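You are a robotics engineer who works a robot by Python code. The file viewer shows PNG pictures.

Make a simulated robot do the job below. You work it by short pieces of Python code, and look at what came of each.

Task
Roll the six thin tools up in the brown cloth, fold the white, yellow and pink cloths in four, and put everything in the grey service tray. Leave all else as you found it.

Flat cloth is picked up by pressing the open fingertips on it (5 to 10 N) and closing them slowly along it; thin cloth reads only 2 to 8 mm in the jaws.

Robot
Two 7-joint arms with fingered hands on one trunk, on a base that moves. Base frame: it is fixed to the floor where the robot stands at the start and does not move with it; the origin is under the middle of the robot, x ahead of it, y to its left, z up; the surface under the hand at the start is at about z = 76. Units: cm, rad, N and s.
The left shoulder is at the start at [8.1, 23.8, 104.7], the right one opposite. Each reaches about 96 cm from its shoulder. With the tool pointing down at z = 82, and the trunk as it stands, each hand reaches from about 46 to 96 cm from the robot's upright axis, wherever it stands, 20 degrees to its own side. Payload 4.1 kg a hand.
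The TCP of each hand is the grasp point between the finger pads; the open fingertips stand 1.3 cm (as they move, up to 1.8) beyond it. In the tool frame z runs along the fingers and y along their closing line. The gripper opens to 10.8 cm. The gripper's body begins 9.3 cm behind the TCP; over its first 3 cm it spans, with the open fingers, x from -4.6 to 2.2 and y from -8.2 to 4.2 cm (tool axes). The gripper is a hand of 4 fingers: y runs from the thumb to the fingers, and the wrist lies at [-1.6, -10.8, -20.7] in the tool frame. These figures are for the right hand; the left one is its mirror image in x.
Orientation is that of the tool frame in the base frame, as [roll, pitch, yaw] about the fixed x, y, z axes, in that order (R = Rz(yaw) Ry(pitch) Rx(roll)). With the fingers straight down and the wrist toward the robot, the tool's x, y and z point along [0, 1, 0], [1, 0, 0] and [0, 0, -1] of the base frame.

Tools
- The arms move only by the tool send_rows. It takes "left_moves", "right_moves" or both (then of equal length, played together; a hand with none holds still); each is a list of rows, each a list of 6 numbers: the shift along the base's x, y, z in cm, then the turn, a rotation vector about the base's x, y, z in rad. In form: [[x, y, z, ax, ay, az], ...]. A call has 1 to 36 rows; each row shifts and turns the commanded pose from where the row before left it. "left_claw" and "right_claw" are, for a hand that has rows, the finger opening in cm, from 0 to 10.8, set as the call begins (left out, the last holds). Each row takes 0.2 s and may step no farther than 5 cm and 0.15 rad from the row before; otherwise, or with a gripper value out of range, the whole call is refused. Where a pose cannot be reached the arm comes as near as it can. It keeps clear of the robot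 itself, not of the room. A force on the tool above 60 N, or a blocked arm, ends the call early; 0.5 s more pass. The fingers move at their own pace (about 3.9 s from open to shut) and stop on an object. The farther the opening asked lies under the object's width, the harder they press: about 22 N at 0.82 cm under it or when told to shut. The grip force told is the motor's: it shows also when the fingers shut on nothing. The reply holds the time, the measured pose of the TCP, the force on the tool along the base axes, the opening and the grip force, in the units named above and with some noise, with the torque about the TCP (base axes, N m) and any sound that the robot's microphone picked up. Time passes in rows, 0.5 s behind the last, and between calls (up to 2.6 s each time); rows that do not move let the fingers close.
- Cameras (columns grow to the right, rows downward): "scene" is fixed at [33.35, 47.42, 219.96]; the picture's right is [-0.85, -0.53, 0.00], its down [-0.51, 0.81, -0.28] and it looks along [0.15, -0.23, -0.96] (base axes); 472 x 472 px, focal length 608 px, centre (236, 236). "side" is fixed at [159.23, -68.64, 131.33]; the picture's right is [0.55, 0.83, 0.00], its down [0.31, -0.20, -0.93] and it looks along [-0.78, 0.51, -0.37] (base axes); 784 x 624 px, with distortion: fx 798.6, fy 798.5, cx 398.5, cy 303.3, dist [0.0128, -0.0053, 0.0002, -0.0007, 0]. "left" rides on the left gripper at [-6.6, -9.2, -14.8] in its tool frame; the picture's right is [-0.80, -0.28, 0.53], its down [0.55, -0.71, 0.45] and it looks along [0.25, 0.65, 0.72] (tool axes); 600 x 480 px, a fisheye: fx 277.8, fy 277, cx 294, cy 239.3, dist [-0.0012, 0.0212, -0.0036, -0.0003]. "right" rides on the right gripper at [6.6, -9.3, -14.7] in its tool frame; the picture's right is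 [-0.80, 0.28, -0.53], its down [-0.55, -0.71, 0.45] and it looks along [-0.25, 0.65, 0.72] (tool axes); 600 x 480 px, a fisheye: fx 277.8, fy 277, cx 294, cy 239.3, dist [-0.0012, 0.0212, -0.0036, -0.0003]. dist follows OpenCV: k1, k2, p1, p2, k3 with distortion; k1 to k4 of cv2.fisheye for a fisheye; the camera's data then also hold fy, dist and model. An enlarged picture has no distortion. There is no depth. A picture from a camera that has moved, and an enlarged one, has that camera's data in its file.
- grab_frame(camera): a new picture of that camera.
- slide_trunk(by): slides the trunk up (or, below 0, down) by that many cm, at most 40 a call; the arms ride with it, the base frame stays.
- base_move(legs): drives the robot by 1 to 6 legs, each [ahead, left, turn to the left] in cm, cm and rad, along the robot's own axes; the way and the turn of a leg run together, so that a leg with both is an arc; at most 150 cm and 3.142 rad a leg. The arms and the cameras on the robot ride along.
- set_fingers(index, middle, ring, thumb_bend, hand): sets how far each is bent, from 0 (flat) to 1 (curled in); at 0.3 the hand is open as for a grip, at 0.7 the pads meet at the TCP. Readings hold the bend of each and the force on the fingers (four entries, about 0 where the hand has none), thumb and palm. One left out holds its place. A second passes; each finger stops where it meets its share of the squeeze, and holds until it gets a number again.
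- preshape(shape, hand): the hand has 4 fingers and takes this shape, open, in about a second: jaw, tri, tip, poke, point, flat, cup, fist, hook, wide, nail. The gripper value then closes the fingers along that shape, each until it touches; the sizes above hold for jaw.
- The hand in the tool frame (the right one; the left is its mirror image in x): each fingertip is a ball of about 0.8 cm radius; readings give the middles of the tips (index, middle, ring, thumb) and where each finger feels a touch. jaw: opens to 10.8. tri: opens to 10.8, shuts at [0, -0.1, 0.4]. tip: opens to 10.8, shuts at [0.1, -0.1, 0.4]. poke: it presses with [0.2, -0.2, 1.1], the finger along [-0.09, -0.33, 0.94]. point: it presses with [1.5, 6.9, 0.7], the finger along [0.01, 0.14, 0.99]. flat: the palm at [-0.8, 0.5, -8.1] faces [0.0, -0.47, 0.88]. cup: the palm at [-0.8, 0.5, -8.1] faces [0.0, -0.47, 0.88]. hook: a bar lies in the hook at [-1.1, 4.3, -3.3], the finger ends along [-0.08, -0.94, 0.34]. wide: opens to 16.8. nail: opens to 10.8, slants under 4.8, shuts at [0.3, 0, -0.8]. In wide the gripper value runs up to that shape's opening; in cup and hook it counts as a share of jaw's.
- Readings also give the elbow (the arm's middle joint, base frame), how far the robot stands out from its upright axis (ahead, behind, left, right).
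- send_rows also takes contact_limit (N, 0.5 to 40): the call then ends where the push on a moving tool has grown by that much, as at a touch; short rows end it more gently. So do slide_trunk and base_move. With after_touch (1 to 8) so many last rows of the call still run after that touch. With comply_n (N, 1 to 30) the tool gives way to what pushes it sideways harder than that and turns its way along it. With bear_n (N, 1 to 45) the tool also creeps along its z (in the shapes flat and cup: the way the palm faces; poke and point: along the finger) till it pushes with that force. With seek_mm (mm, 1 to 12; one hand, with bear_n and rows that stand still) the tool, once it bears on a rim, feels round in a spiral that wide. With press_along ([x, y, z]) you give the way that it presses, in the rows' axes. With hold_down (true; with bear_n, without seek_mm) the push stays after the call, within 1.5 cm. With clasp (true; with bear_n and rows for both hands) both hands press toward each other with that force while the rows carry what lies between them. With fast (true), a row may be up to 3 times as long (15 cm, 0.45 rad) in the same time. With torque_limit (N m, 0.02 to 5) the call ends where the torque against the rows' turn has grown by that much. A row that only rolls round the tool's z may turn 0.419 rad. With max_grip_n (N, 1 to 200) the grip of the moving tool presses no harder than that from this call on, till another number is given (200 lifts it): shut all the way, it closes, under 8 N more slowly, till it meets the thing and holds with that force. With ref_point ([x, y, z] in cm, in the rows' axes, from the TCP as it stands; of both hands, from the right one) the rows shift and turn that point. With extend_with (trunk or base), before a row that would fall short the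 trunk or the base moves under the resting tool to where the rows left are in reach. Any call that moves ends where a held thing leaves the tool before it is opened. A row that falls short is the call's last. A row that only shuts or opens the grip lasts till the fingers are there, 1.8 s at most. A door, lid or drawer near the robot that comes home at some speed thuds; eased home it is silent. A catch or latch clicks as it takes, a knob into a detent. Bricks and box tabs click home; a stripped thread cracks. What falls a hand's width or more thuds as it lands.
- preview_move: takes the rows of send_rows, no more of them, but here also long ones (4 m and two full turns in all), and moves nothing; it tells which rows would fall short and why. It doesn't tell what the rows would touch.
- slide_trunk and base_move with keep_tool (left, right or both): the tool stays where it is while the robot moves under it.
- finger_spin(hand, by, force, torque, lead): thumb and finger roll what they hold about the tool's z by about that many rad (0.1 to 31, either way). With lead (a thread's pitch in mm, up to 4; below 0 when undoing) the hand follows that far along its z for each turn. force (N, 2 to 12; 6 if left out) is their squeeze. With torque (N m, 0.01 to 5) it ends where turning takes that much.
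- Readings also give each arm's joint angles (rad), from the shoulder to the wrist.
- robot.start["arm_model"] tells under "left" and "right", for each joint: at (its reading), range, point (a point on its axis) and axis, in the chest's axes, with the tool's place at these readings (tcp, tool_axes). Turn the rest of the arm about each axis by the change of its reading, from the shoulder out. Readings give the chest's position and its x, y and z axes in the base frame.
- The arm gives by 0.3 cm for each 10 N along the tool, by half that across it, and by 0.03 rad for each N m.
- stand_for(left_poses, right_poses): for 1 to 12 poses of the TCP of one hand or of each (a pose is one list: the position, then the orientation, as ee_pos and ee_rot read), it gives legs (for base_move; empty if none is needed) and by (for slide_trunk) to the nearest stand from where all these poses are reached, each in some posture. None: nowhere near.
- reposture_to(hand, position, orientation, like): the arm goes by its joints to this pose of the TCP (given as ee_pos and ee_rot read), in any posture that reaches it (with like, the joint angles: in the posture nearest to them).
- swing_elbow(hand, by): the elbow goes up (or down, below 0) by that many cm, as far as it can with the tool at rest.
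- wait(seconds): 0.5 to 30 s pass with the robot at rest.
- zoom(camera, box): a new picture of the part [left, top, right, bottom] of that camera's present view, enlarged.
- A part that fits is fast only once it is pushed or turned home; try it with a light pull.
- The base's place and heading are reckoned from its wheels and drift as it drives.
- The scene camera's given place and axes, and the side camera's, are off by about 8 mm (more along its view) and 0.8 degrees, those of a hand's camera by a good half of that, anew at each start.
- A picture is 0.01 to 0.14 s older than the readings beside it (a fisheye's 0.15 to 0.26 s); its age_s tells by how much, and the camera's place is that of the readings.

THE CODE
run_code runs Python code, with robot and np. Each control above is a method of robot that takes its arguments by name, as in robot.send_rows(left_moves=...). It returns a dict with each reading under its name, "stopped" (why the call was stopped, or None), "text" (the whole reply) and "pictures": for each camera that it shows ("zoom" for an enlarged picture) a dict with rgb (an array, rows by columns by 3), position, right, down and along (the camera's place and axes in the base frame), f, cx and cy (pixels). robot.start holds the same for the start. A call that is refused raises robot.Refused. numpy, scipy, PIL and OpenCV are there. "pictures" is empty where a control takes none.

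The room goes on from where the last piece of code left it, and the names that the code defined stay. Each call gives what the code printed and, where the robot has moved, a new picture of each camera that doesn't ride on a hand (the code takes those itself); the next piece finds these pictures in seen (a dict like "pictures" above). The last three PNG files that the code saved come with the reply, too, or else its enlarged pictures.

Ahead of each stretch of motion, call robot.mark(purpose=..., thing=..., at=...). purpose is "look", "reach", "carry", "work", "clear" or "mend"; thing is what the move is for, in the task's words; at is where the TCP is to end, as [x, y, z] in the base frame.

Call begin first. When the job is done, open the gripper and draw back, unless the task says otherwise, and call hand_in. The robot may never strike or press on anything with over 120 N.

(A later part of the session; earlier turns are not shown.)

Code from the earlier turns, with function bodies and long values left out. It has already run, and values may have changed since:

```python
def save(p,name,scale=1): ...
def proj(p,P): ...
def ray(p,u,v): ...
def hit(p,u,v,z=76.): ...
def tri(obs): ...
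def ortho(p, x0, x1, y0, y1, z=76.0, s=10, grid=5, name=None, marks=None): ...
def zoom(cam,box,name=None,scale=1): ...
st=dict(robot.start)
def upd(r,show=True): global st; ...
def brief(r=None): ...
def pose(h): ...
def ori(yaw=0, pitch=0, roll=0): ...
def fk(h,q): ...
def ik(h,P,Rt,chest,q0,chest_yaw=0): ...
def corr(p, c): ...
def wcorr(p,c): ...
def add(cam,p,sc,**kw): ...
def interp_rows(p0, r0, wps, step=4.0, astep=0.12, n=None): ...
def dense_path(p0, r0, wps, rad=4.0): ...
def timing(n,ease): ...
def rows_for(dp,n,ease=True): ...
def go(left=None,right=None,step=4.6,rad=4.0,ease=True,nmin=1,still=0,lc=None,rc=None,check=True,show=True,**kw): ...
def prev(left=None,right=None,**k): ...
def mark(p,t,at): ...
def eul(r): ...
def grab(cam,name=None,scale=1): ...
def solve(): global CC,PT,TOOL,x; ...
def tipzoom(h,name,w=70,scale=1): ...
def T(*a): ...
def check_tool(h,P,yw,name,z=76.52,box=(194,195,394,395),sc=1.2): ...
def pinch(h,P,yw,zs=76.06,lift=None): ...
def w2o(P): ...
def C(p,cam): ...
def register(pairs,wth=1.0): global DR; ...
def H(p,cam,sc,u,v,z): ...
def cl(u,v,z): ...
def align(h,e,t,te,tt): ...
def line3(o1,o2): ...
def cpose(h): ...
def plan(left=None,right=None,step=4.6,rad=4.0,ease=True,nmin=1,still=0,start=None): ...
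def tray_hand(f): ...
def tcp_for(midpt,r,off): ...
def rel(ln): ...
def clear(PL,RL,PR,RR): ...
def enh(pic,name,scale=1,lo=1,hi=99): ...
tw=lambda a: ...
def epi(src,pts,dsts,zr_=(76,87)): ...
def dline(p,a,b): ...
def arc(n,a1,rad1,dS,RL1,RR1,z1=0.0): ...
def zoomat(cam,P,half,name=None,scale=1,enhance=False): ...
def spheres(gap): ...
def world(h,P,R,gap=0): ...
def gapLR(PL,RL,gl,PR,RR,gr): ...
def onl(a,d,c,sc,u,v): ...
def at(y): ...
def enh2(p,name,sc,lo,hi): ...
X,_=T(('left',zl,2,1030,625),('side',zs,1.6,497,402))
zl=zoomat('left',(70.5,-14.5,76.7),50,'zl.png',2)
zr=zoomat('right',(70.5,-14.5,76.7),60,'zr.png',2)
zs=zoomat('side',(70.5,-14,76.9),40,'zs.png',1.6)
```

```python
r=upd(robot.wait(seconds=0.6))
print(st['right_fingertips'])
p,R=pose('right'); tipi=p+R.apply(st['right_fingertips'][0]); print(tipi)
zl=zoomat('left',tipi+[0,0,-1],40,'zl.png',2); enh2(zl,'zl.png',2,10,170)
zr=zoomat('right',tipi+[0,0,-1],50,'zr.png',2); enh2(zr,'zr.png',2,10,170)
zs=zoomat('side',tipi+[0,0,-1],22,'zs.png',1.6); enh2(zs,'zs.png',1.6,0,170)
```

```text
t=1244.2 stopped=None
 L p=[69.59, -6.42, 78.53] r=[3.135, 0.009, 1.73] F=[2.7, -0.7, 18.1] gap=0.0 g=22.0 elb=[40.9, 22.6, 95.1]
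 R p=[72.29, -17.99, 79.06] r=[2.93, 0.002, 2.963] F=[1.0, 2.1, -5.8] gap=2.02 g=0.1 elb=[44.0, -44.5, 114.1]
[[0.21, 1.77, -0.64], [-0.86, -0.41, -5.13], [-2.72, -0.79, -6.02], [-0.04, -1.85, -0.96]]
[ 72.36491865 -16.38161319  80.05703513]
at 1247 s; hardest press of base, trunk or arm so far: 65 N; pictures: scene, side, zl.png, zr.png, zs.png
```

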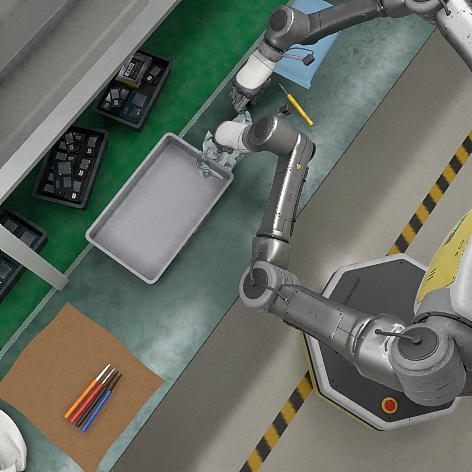

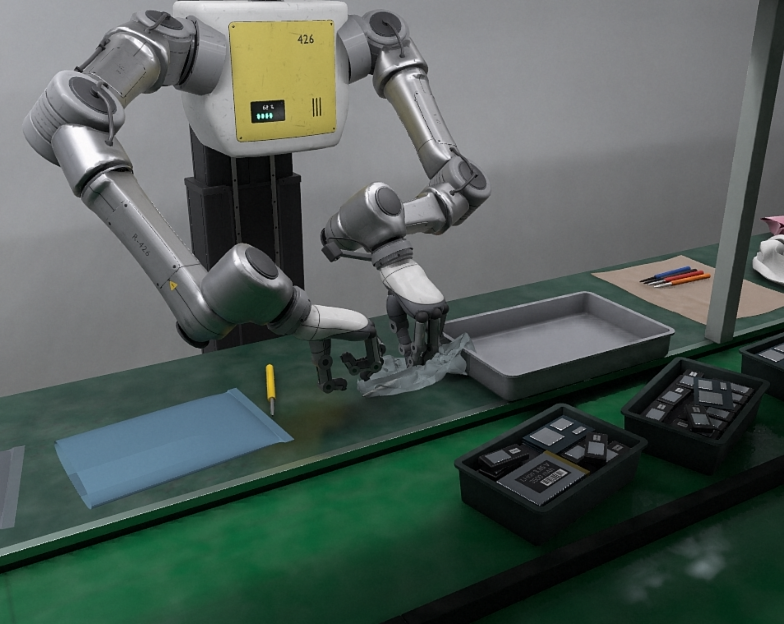

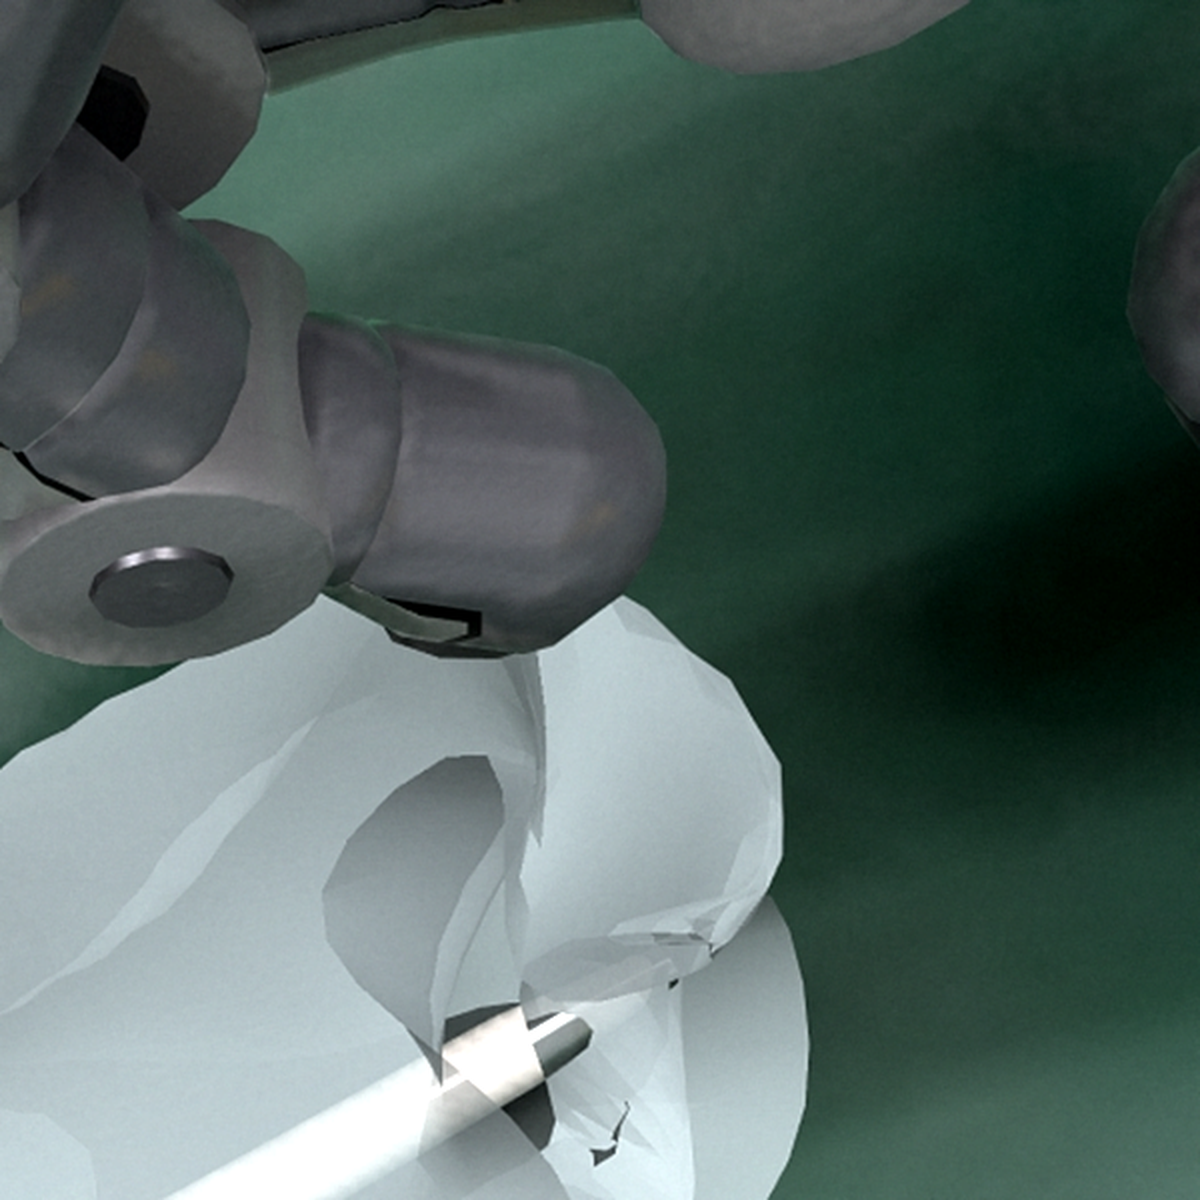

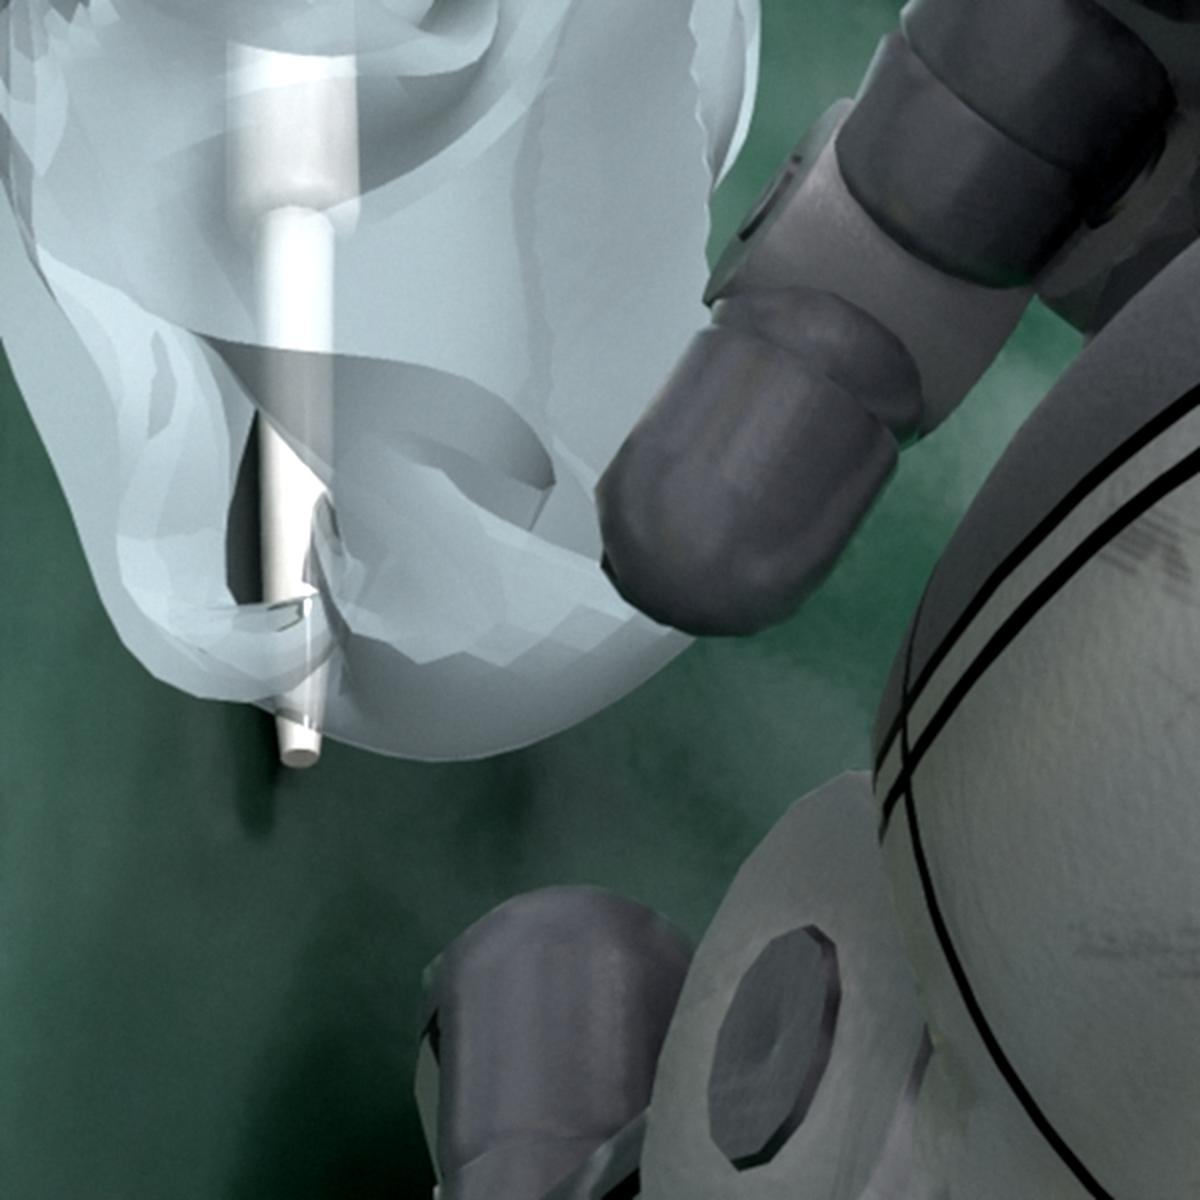

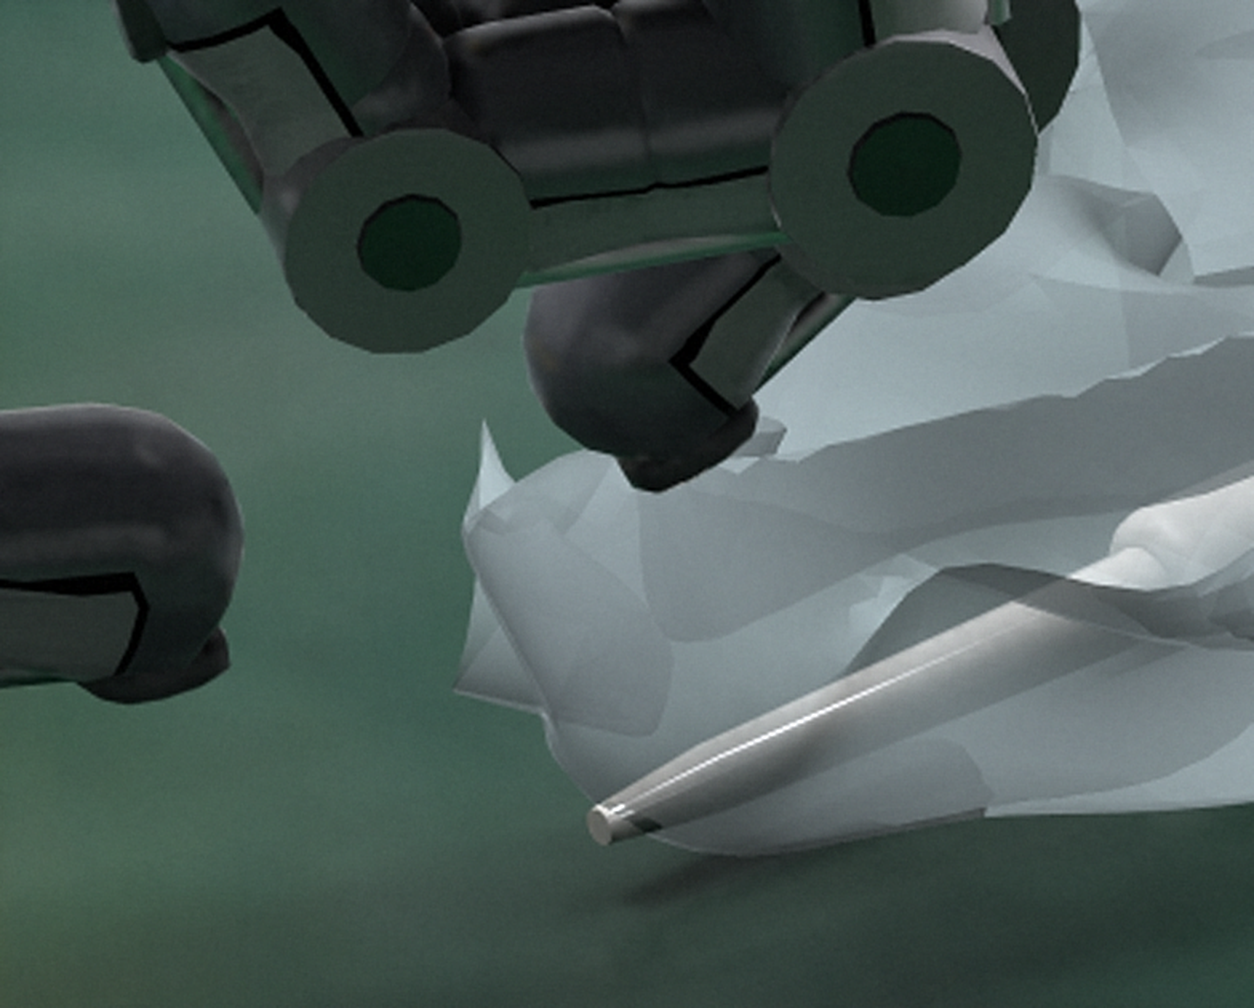

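```python
zl2=zoomat('left',(70.3,-14.5,77),46,'zl.png',2); enh2(zl2,'zl.png',2,50,170)
zr2=zoomat('right',(70.3,-14.5,77),50,'zr.png',2); enh2(zr2,'zr.png',2,50,170)
print('tip',T(('right',zr,2,299,757),('side',zs,1.6,600,824)))
print('shoulder',T(('right',zr,2,297,222),('side',zs,1.6,1130,565)))
zs2=zoomat('side',(70.3,-14.5,77),24,'zs.png',1.6); enh2(zs2,'zs.png',1.6,50,170)
```

```text
tip (array([ 71.77, -16.34,  76.51]), array([0.07, 0.07]))
shoulder (array([ 71.04, -11.98,  76.81]), array([0.05, 0.05]))
at 1252 s; hardest press of base, trunk or arm so far: 65 N; pictures: zl.png, zr.png, zs.png
```

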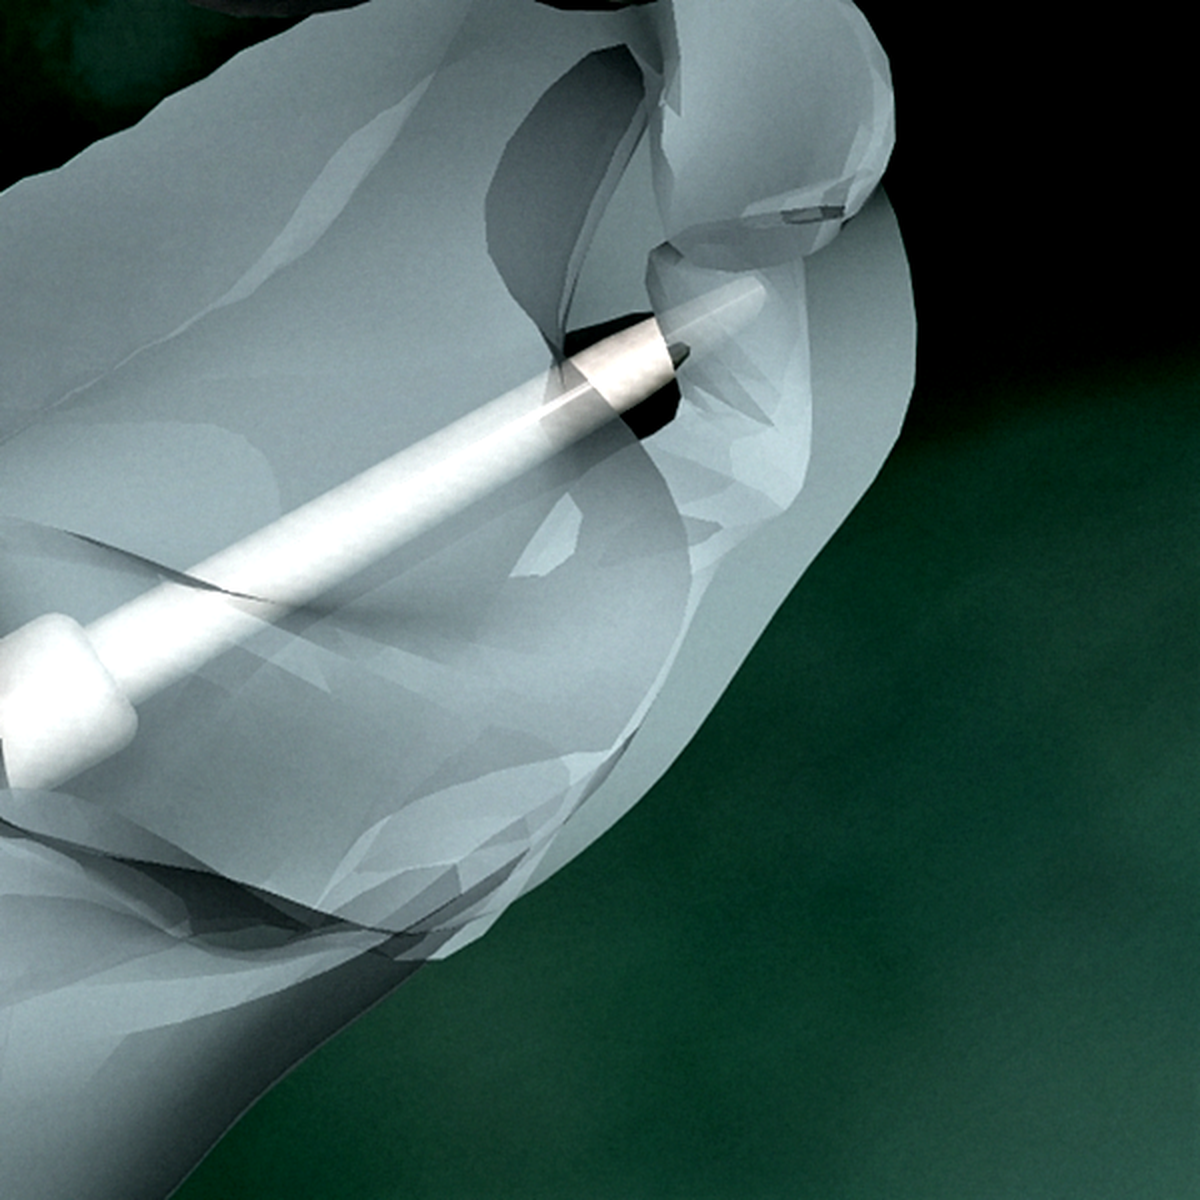

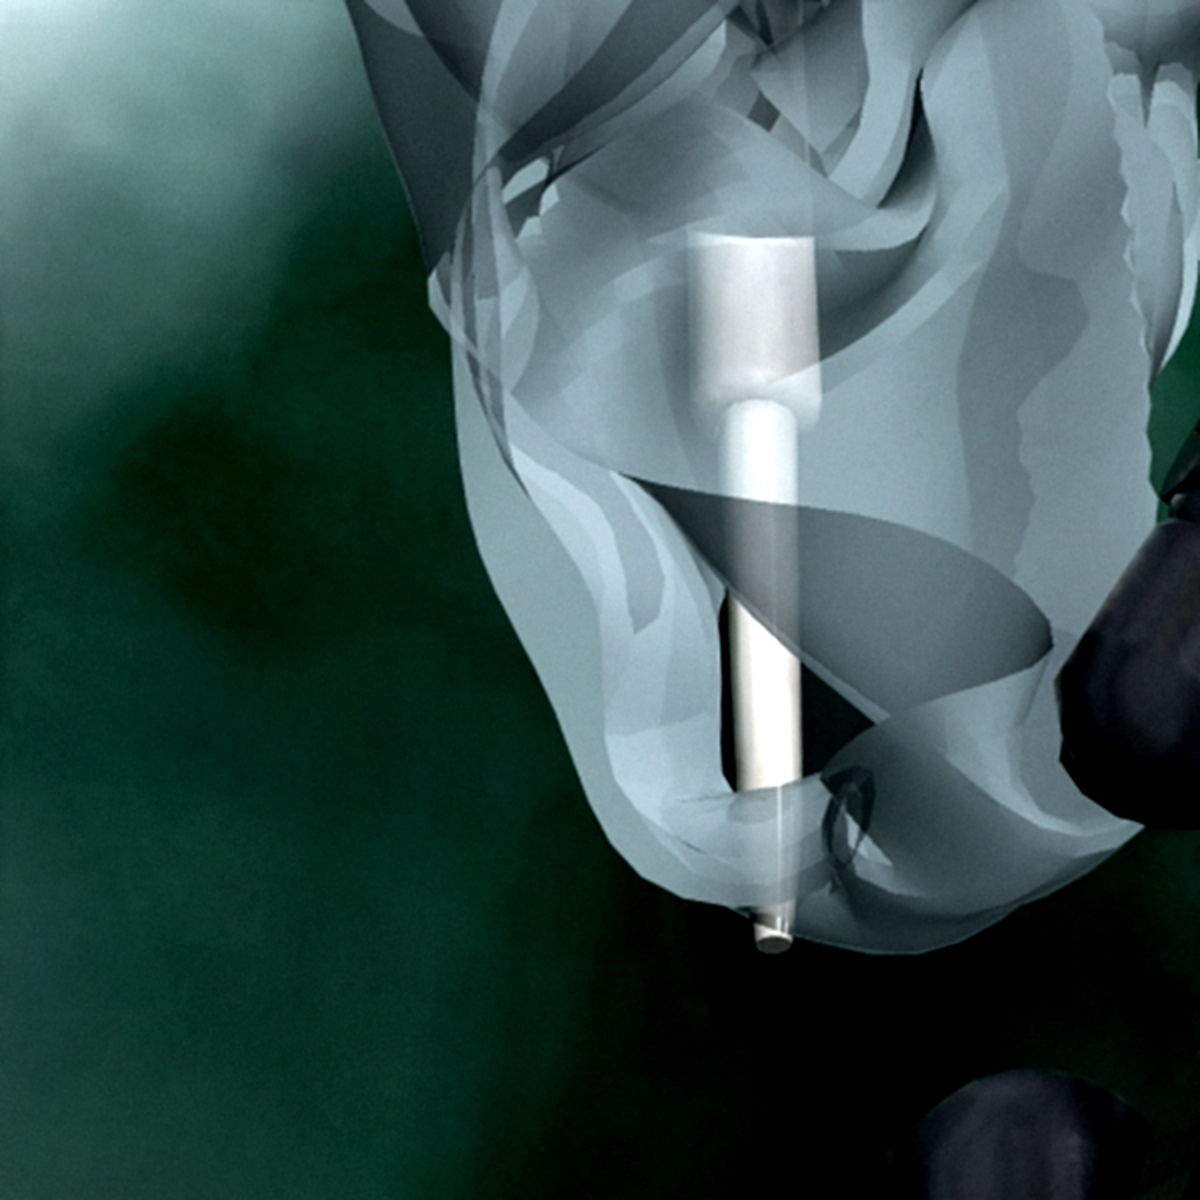

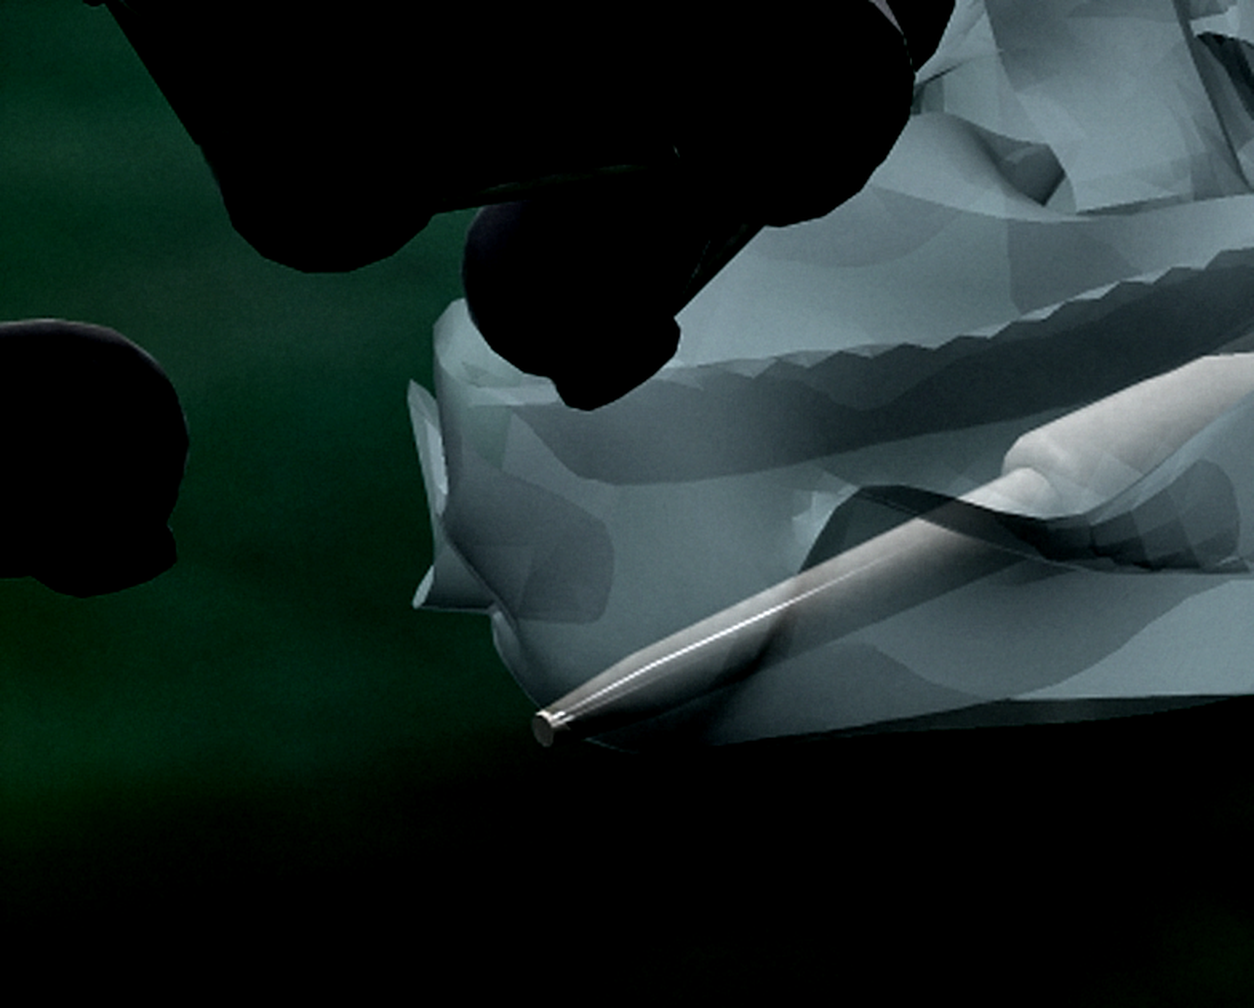

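```python
mark('reach','silver tool (handle, through the sleeve)',[70.5,-9.5,81])
p,R=pose('left'); print(cpose('left')[0])
r=upd(robot.send_rows(left_moves=[[0,0,0.2,0,0,0]]*3+[[0,0,0.05,0,0,0]]*4+[[0.03,-0.1,0.35,0,0,0]]*6,left_claw=4.0))
r=upd(robot.wait(seconds=0.5))
zl=zoomat('left',(70.3,-9,77),90,'zl.png',2); enh2(zl,'zl.png',2,20,190)
zr=zoomat('right',(70.3,-9,77),70,'zr.png',2); enh2(zr,'zr.png',2,20,190)
zs=zoomat('side',(70.3,-9,78),50,'zs.png',1.6); enh2(zs,'zs.png',1.6,10,170)
```

```text
[69.59  -6.42  77.625]
t=1255.6 stopped=None
 L p=[69.65, -6.86, 80.56] r=[-3.14, 0.0, 1.735] F=[0.7, -0.1, -0.7] gap=2.53 g=0.4 elb=[41.4, 22.0, 95.7]
 R p=[72.53, -18.16, 79.2] r=[2.927, 0.003, 2.959] F=[1.7, -1.4, -2.0] gap=2.0 g=0.0 elb=[43.9, -44.6, 114.2]
t=1256.1 stopped=None
 L p=[69.65, -6.84, 80.56] r=[-3.14, 0.0, 1.735] F=[0.7, -0.1, -0.6] gap=2.3 g=0.7 elb=[41.4, 22.0, 95.7]
 R p=[72.53, -18.16, 79.2] r=[2.927, 0.003, 2.959] F=[1.6, -1.4, -2.0] gap=2.0 g=0.0 elb=[43.9, -44.6, 114.2]
at 1259 s; hardest press of base, trunk or arm so far: 65 N; pictures: scene, side, zl.png, zr.png, zs.png
```

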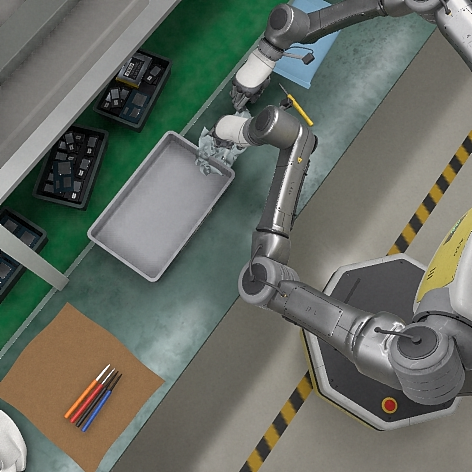

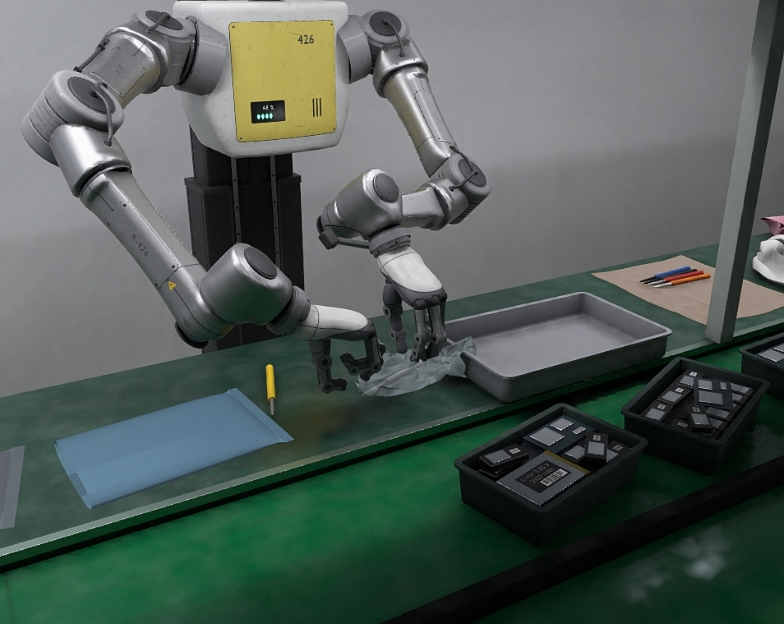

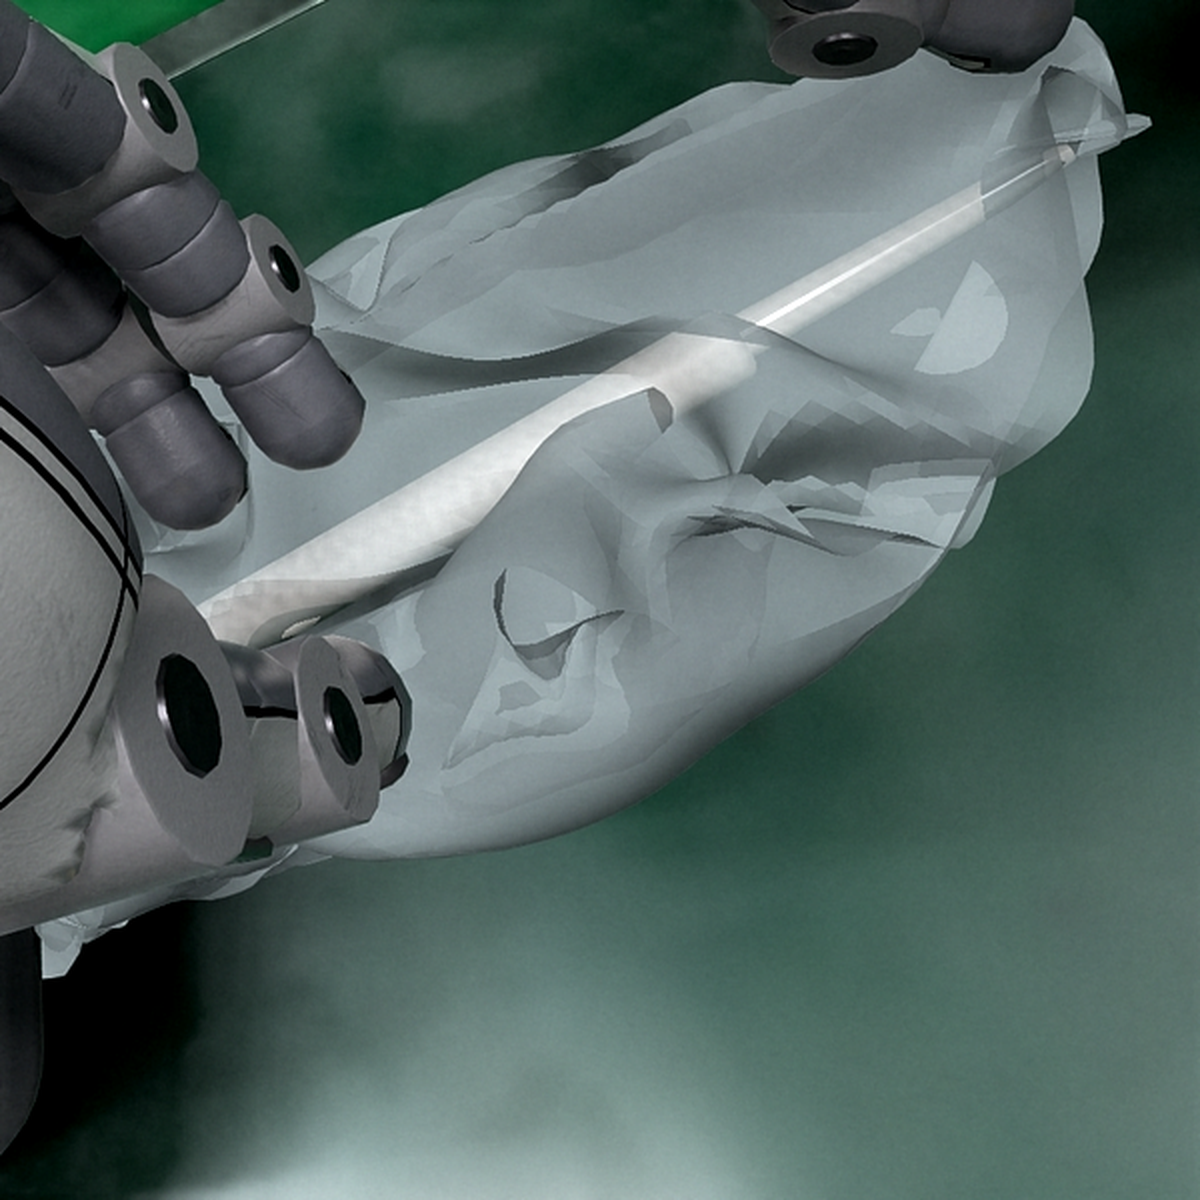

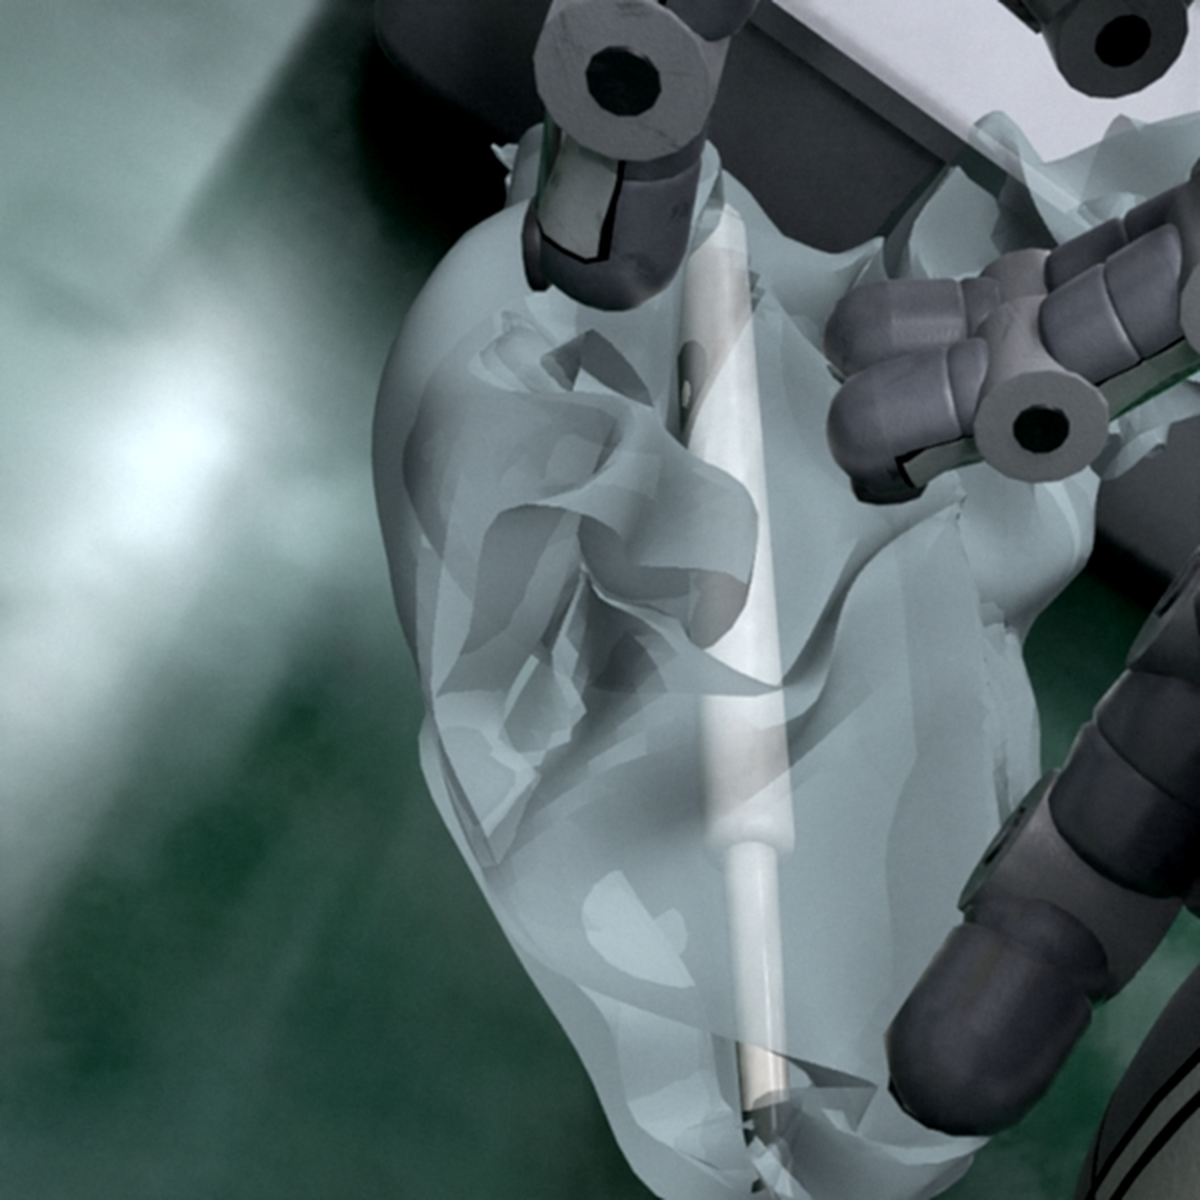

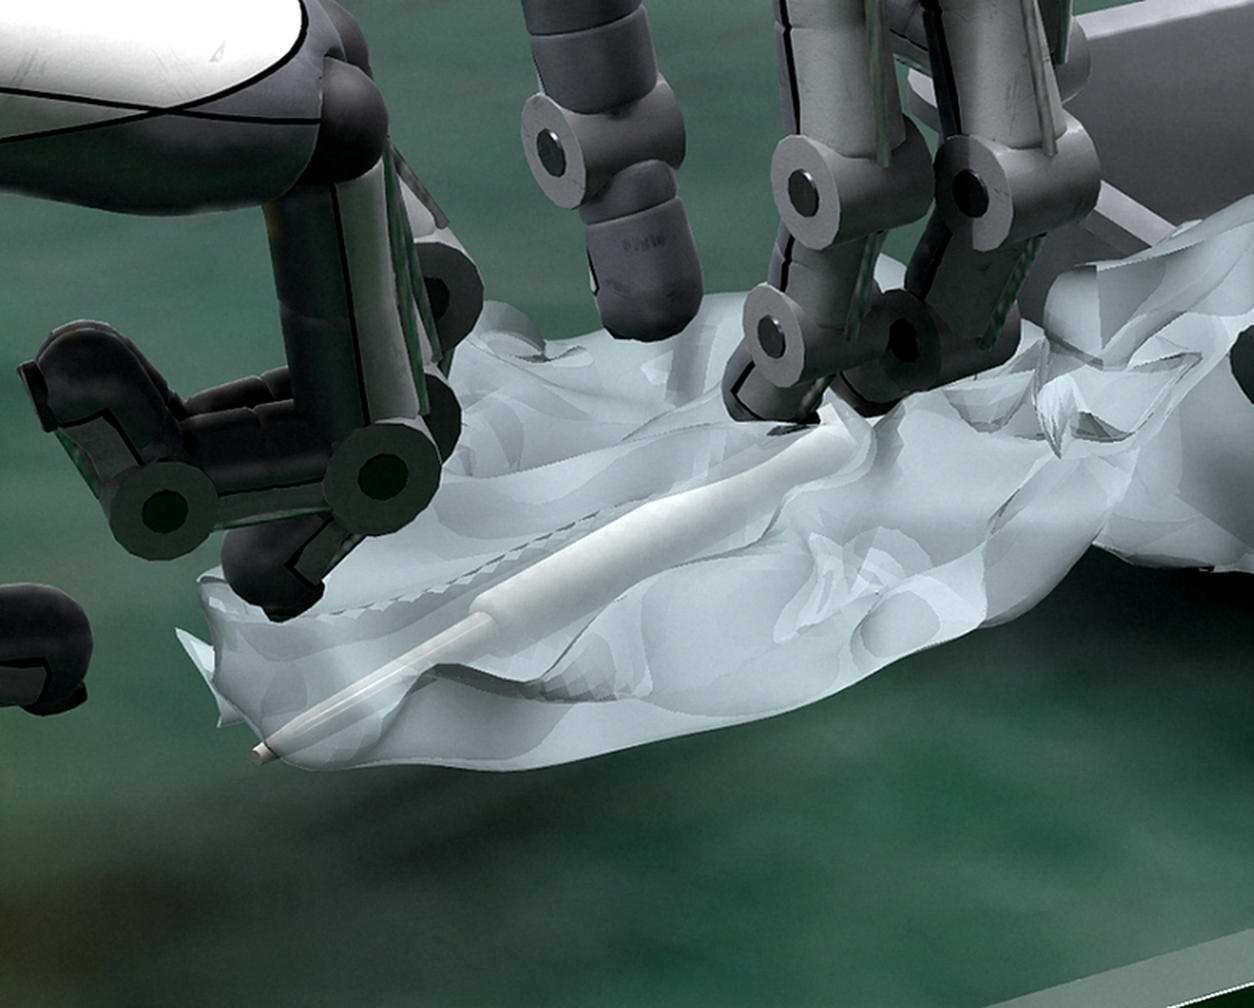

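```python
print(st['left_fingertips'],st['left_bend'],st['left_finger forces'],st['left_torque'])
print(st['right_fingertips'],st['right_bend'],st['right_finger forces'],st['right_torque'])
print('tip',T(('left',zl,2,1068,152),('side',zs,1.6,258,757)))
print('shoulder',T(('right',zr,2,752,850),('side',zs,1.6,485,620)),T(('left',zl,2,740,340),('side',zs,1.6,485,620)))
a,d=line3(('right',zr,2,(715,240),(752,850)),('side',zs,1.6,(760,480),(485,620)))
print(a,d, onl(a,d,C(zr,'right'),2,712,205))
for h in('left','right'):
    p,R=pose(h); print(h,(p+R.apply(st[h+'_fingertips'])).round(2))
zs=zoomat('side',(71.5,-7,79),22,'zs.png',1.6); enh2(zs,'zs.png',1.6,0,170)
zs3=zoomat('side',(72.5,-16.3,79),16,'zs3.png',1.6); enh2(zs3,'zs3.png',1.6,0,150)
```

```text
[[-0.9, 1.95, 0.42], [0.97, 2.13, 0.37], [2.59, -0.73, -6.17], [0.05, -1.85, 0.25]] [0.62, 0.6, 0.96, 0.63] [0.1, 0.0, 0.1, 0.0, 0.0, 0.0] [-0.03, 0.08, -0.31]
[[0.18, 1.74, -0.67], [-0.86, -0.41, -5.13], [-2.72, -0.79, -6.02], [-0.04, -1.85, -0.96]] [0.71, 0.93, 0.95, 0.3] [0.0, 0.0, 0.0, 0.0, 0.1, 0.1] [0.4, 0.15, 0.04]
tip (array([ 72.5 , -16.72,  77.13]), array([0.09, 0.09]))
shoulder (array([ 71.76, -12.44,  77.76]), array([0.05, 0.05])) (array([ 71.55, -12.35,  77.66]), array([0.07, 0.07]))
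plane angle 88.0
[ 72.0056441  -13.900465    77.66519258] [-0.18696584  0.98000281  0.0681049 ] [69.67791945 -1.69943007 78.51309863]
left [[71.72 -7.41 80.14]
 [71.59 -5.53 80.19]
 [68.52 -4.4  86.73]
 [67.82 -7.09 80.31]]
right [[ 72.63 -16.6   80.22]
 [ 73.09 -19.78  84.13]
 [ 74.81 -20.67  84.92]
 [ 72.2  -20.15  79.74]]
at 1263 s; hardest press of base, trunk or arm so far: 65 N; pictures: zs.png, zs3.png
```

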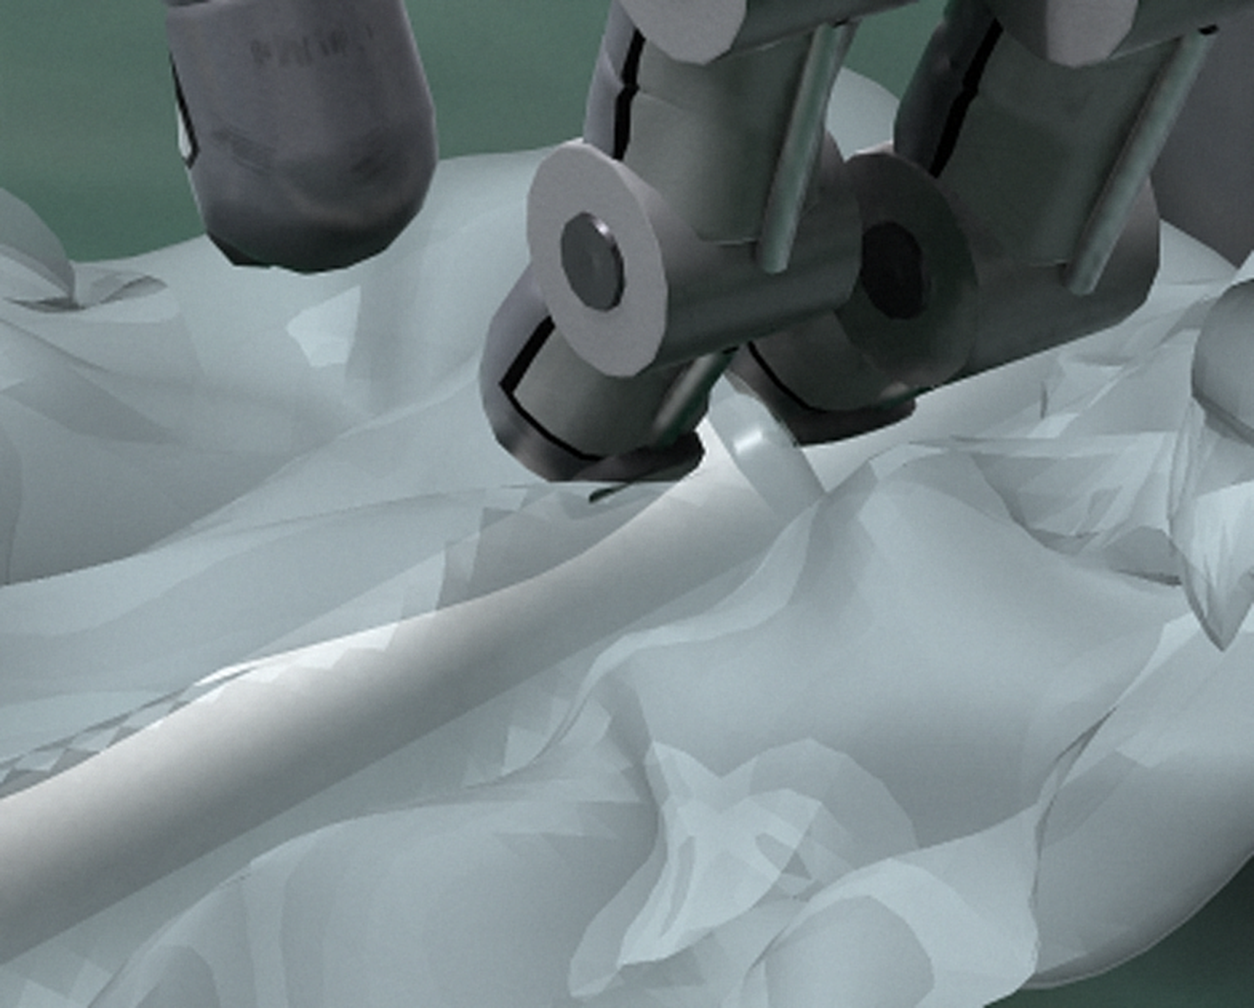

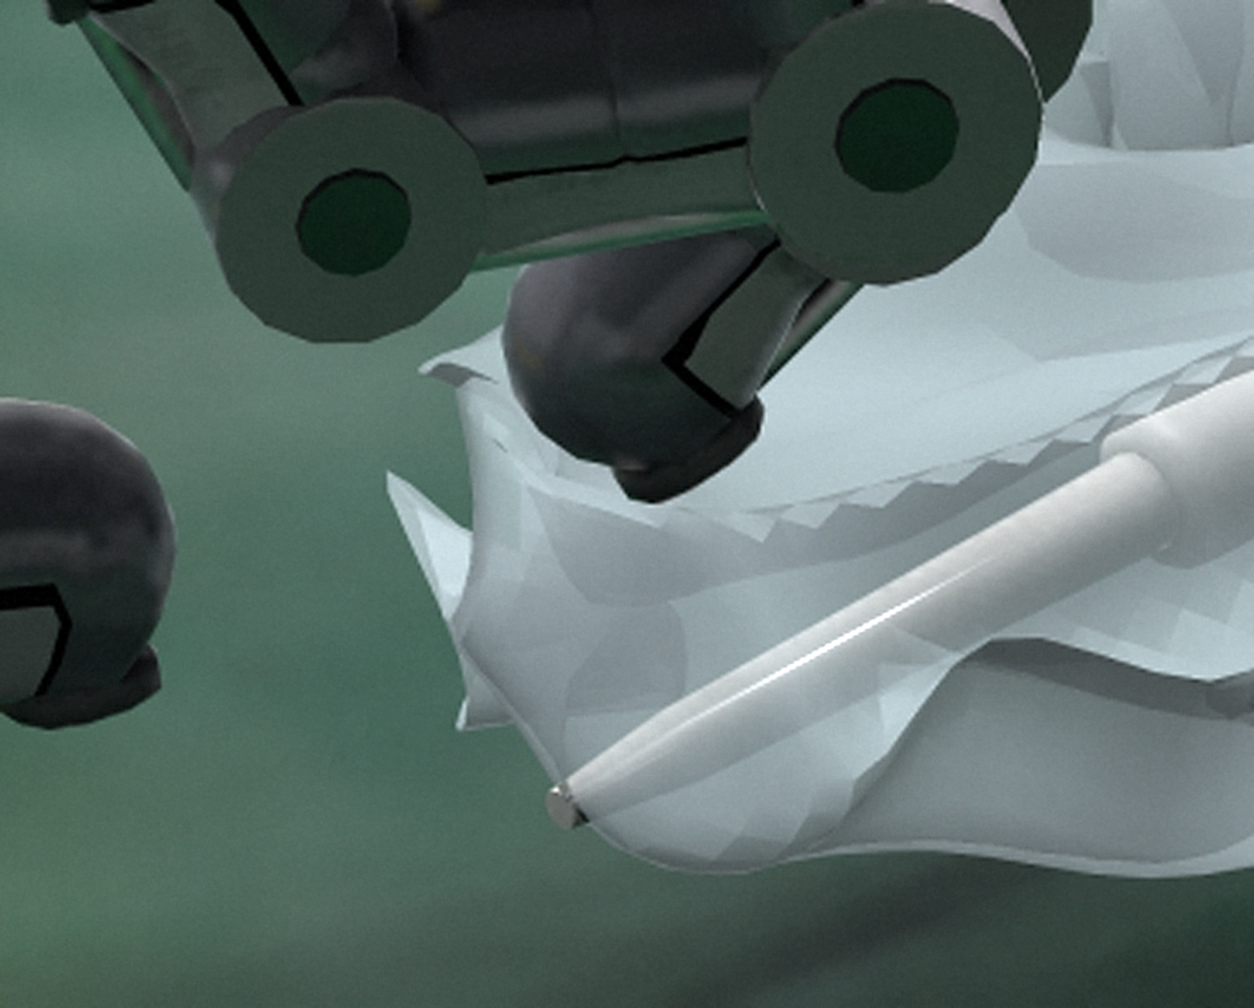

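```python
r=upd(robot.preshape(shape='nail',hand='left'))
r=upd(robot.wait(seconds=0.6))
print(st['left_fingertips'],st['left_bend'])
zl=zoomat('left',(70.5,-9,77.5),100,'zl.png',2); enh2(zl,'zl.png',2,20,190)
zr=zoomat('right',(70.5,-9,77.5),80,'zr.png',2); enh2(zr,'zr.png',2,20,190)
zs=zoomat('side',(70.5,-9,78),55,'zs.png',1.6); enh2(zs,'zs.png',1.6,10,170)
```

```text
t=1266.9 stopped=None
 L p=[69.63, -6.85, 80.56] r=[-3.14, 0.0, 1.733] F=[0.9, -0.4, 0.1] gap=9.91 g=0.0 elb=[41.4, 22.0, 95.7]
 R p=[72.53, -18.15, 79.2] r=[2.927, 0.003, 2.959] F=[1.9, -1.4, -2.0] gap=2.06 g=0.1 elb=[43.9, -44.6, 114.2]
t=1267.6 stopped=None
 L p=[69.66, -6.87, 80.56] r=[-3.14, 0.0, 1.735] F=[0.6, 0.0, -0.5] gap=10.41 g=0.1 elb=[41.4, 22.0, 95.8]
 R p=[72.53, -18.16, 79.19] r=[2.927, 0.003, 2.959] F=[1.7, -1.6, -1.9] gap=1.92 g=0.1 elb=[43.9, -44.6, 114.2]
[[0.05, 6.21, 0.28], [0.99, -0.41, -5.14], [2.66, -0.74, -6.0], [0.64, -6.07, 0.28]] [0.3, 0.93, 0.95, 0.33]
at 1271 s; hardest press of base, trunk or arm so far: 65 N; pictures: scene, side, zl.png, zr.png, zs.png
```

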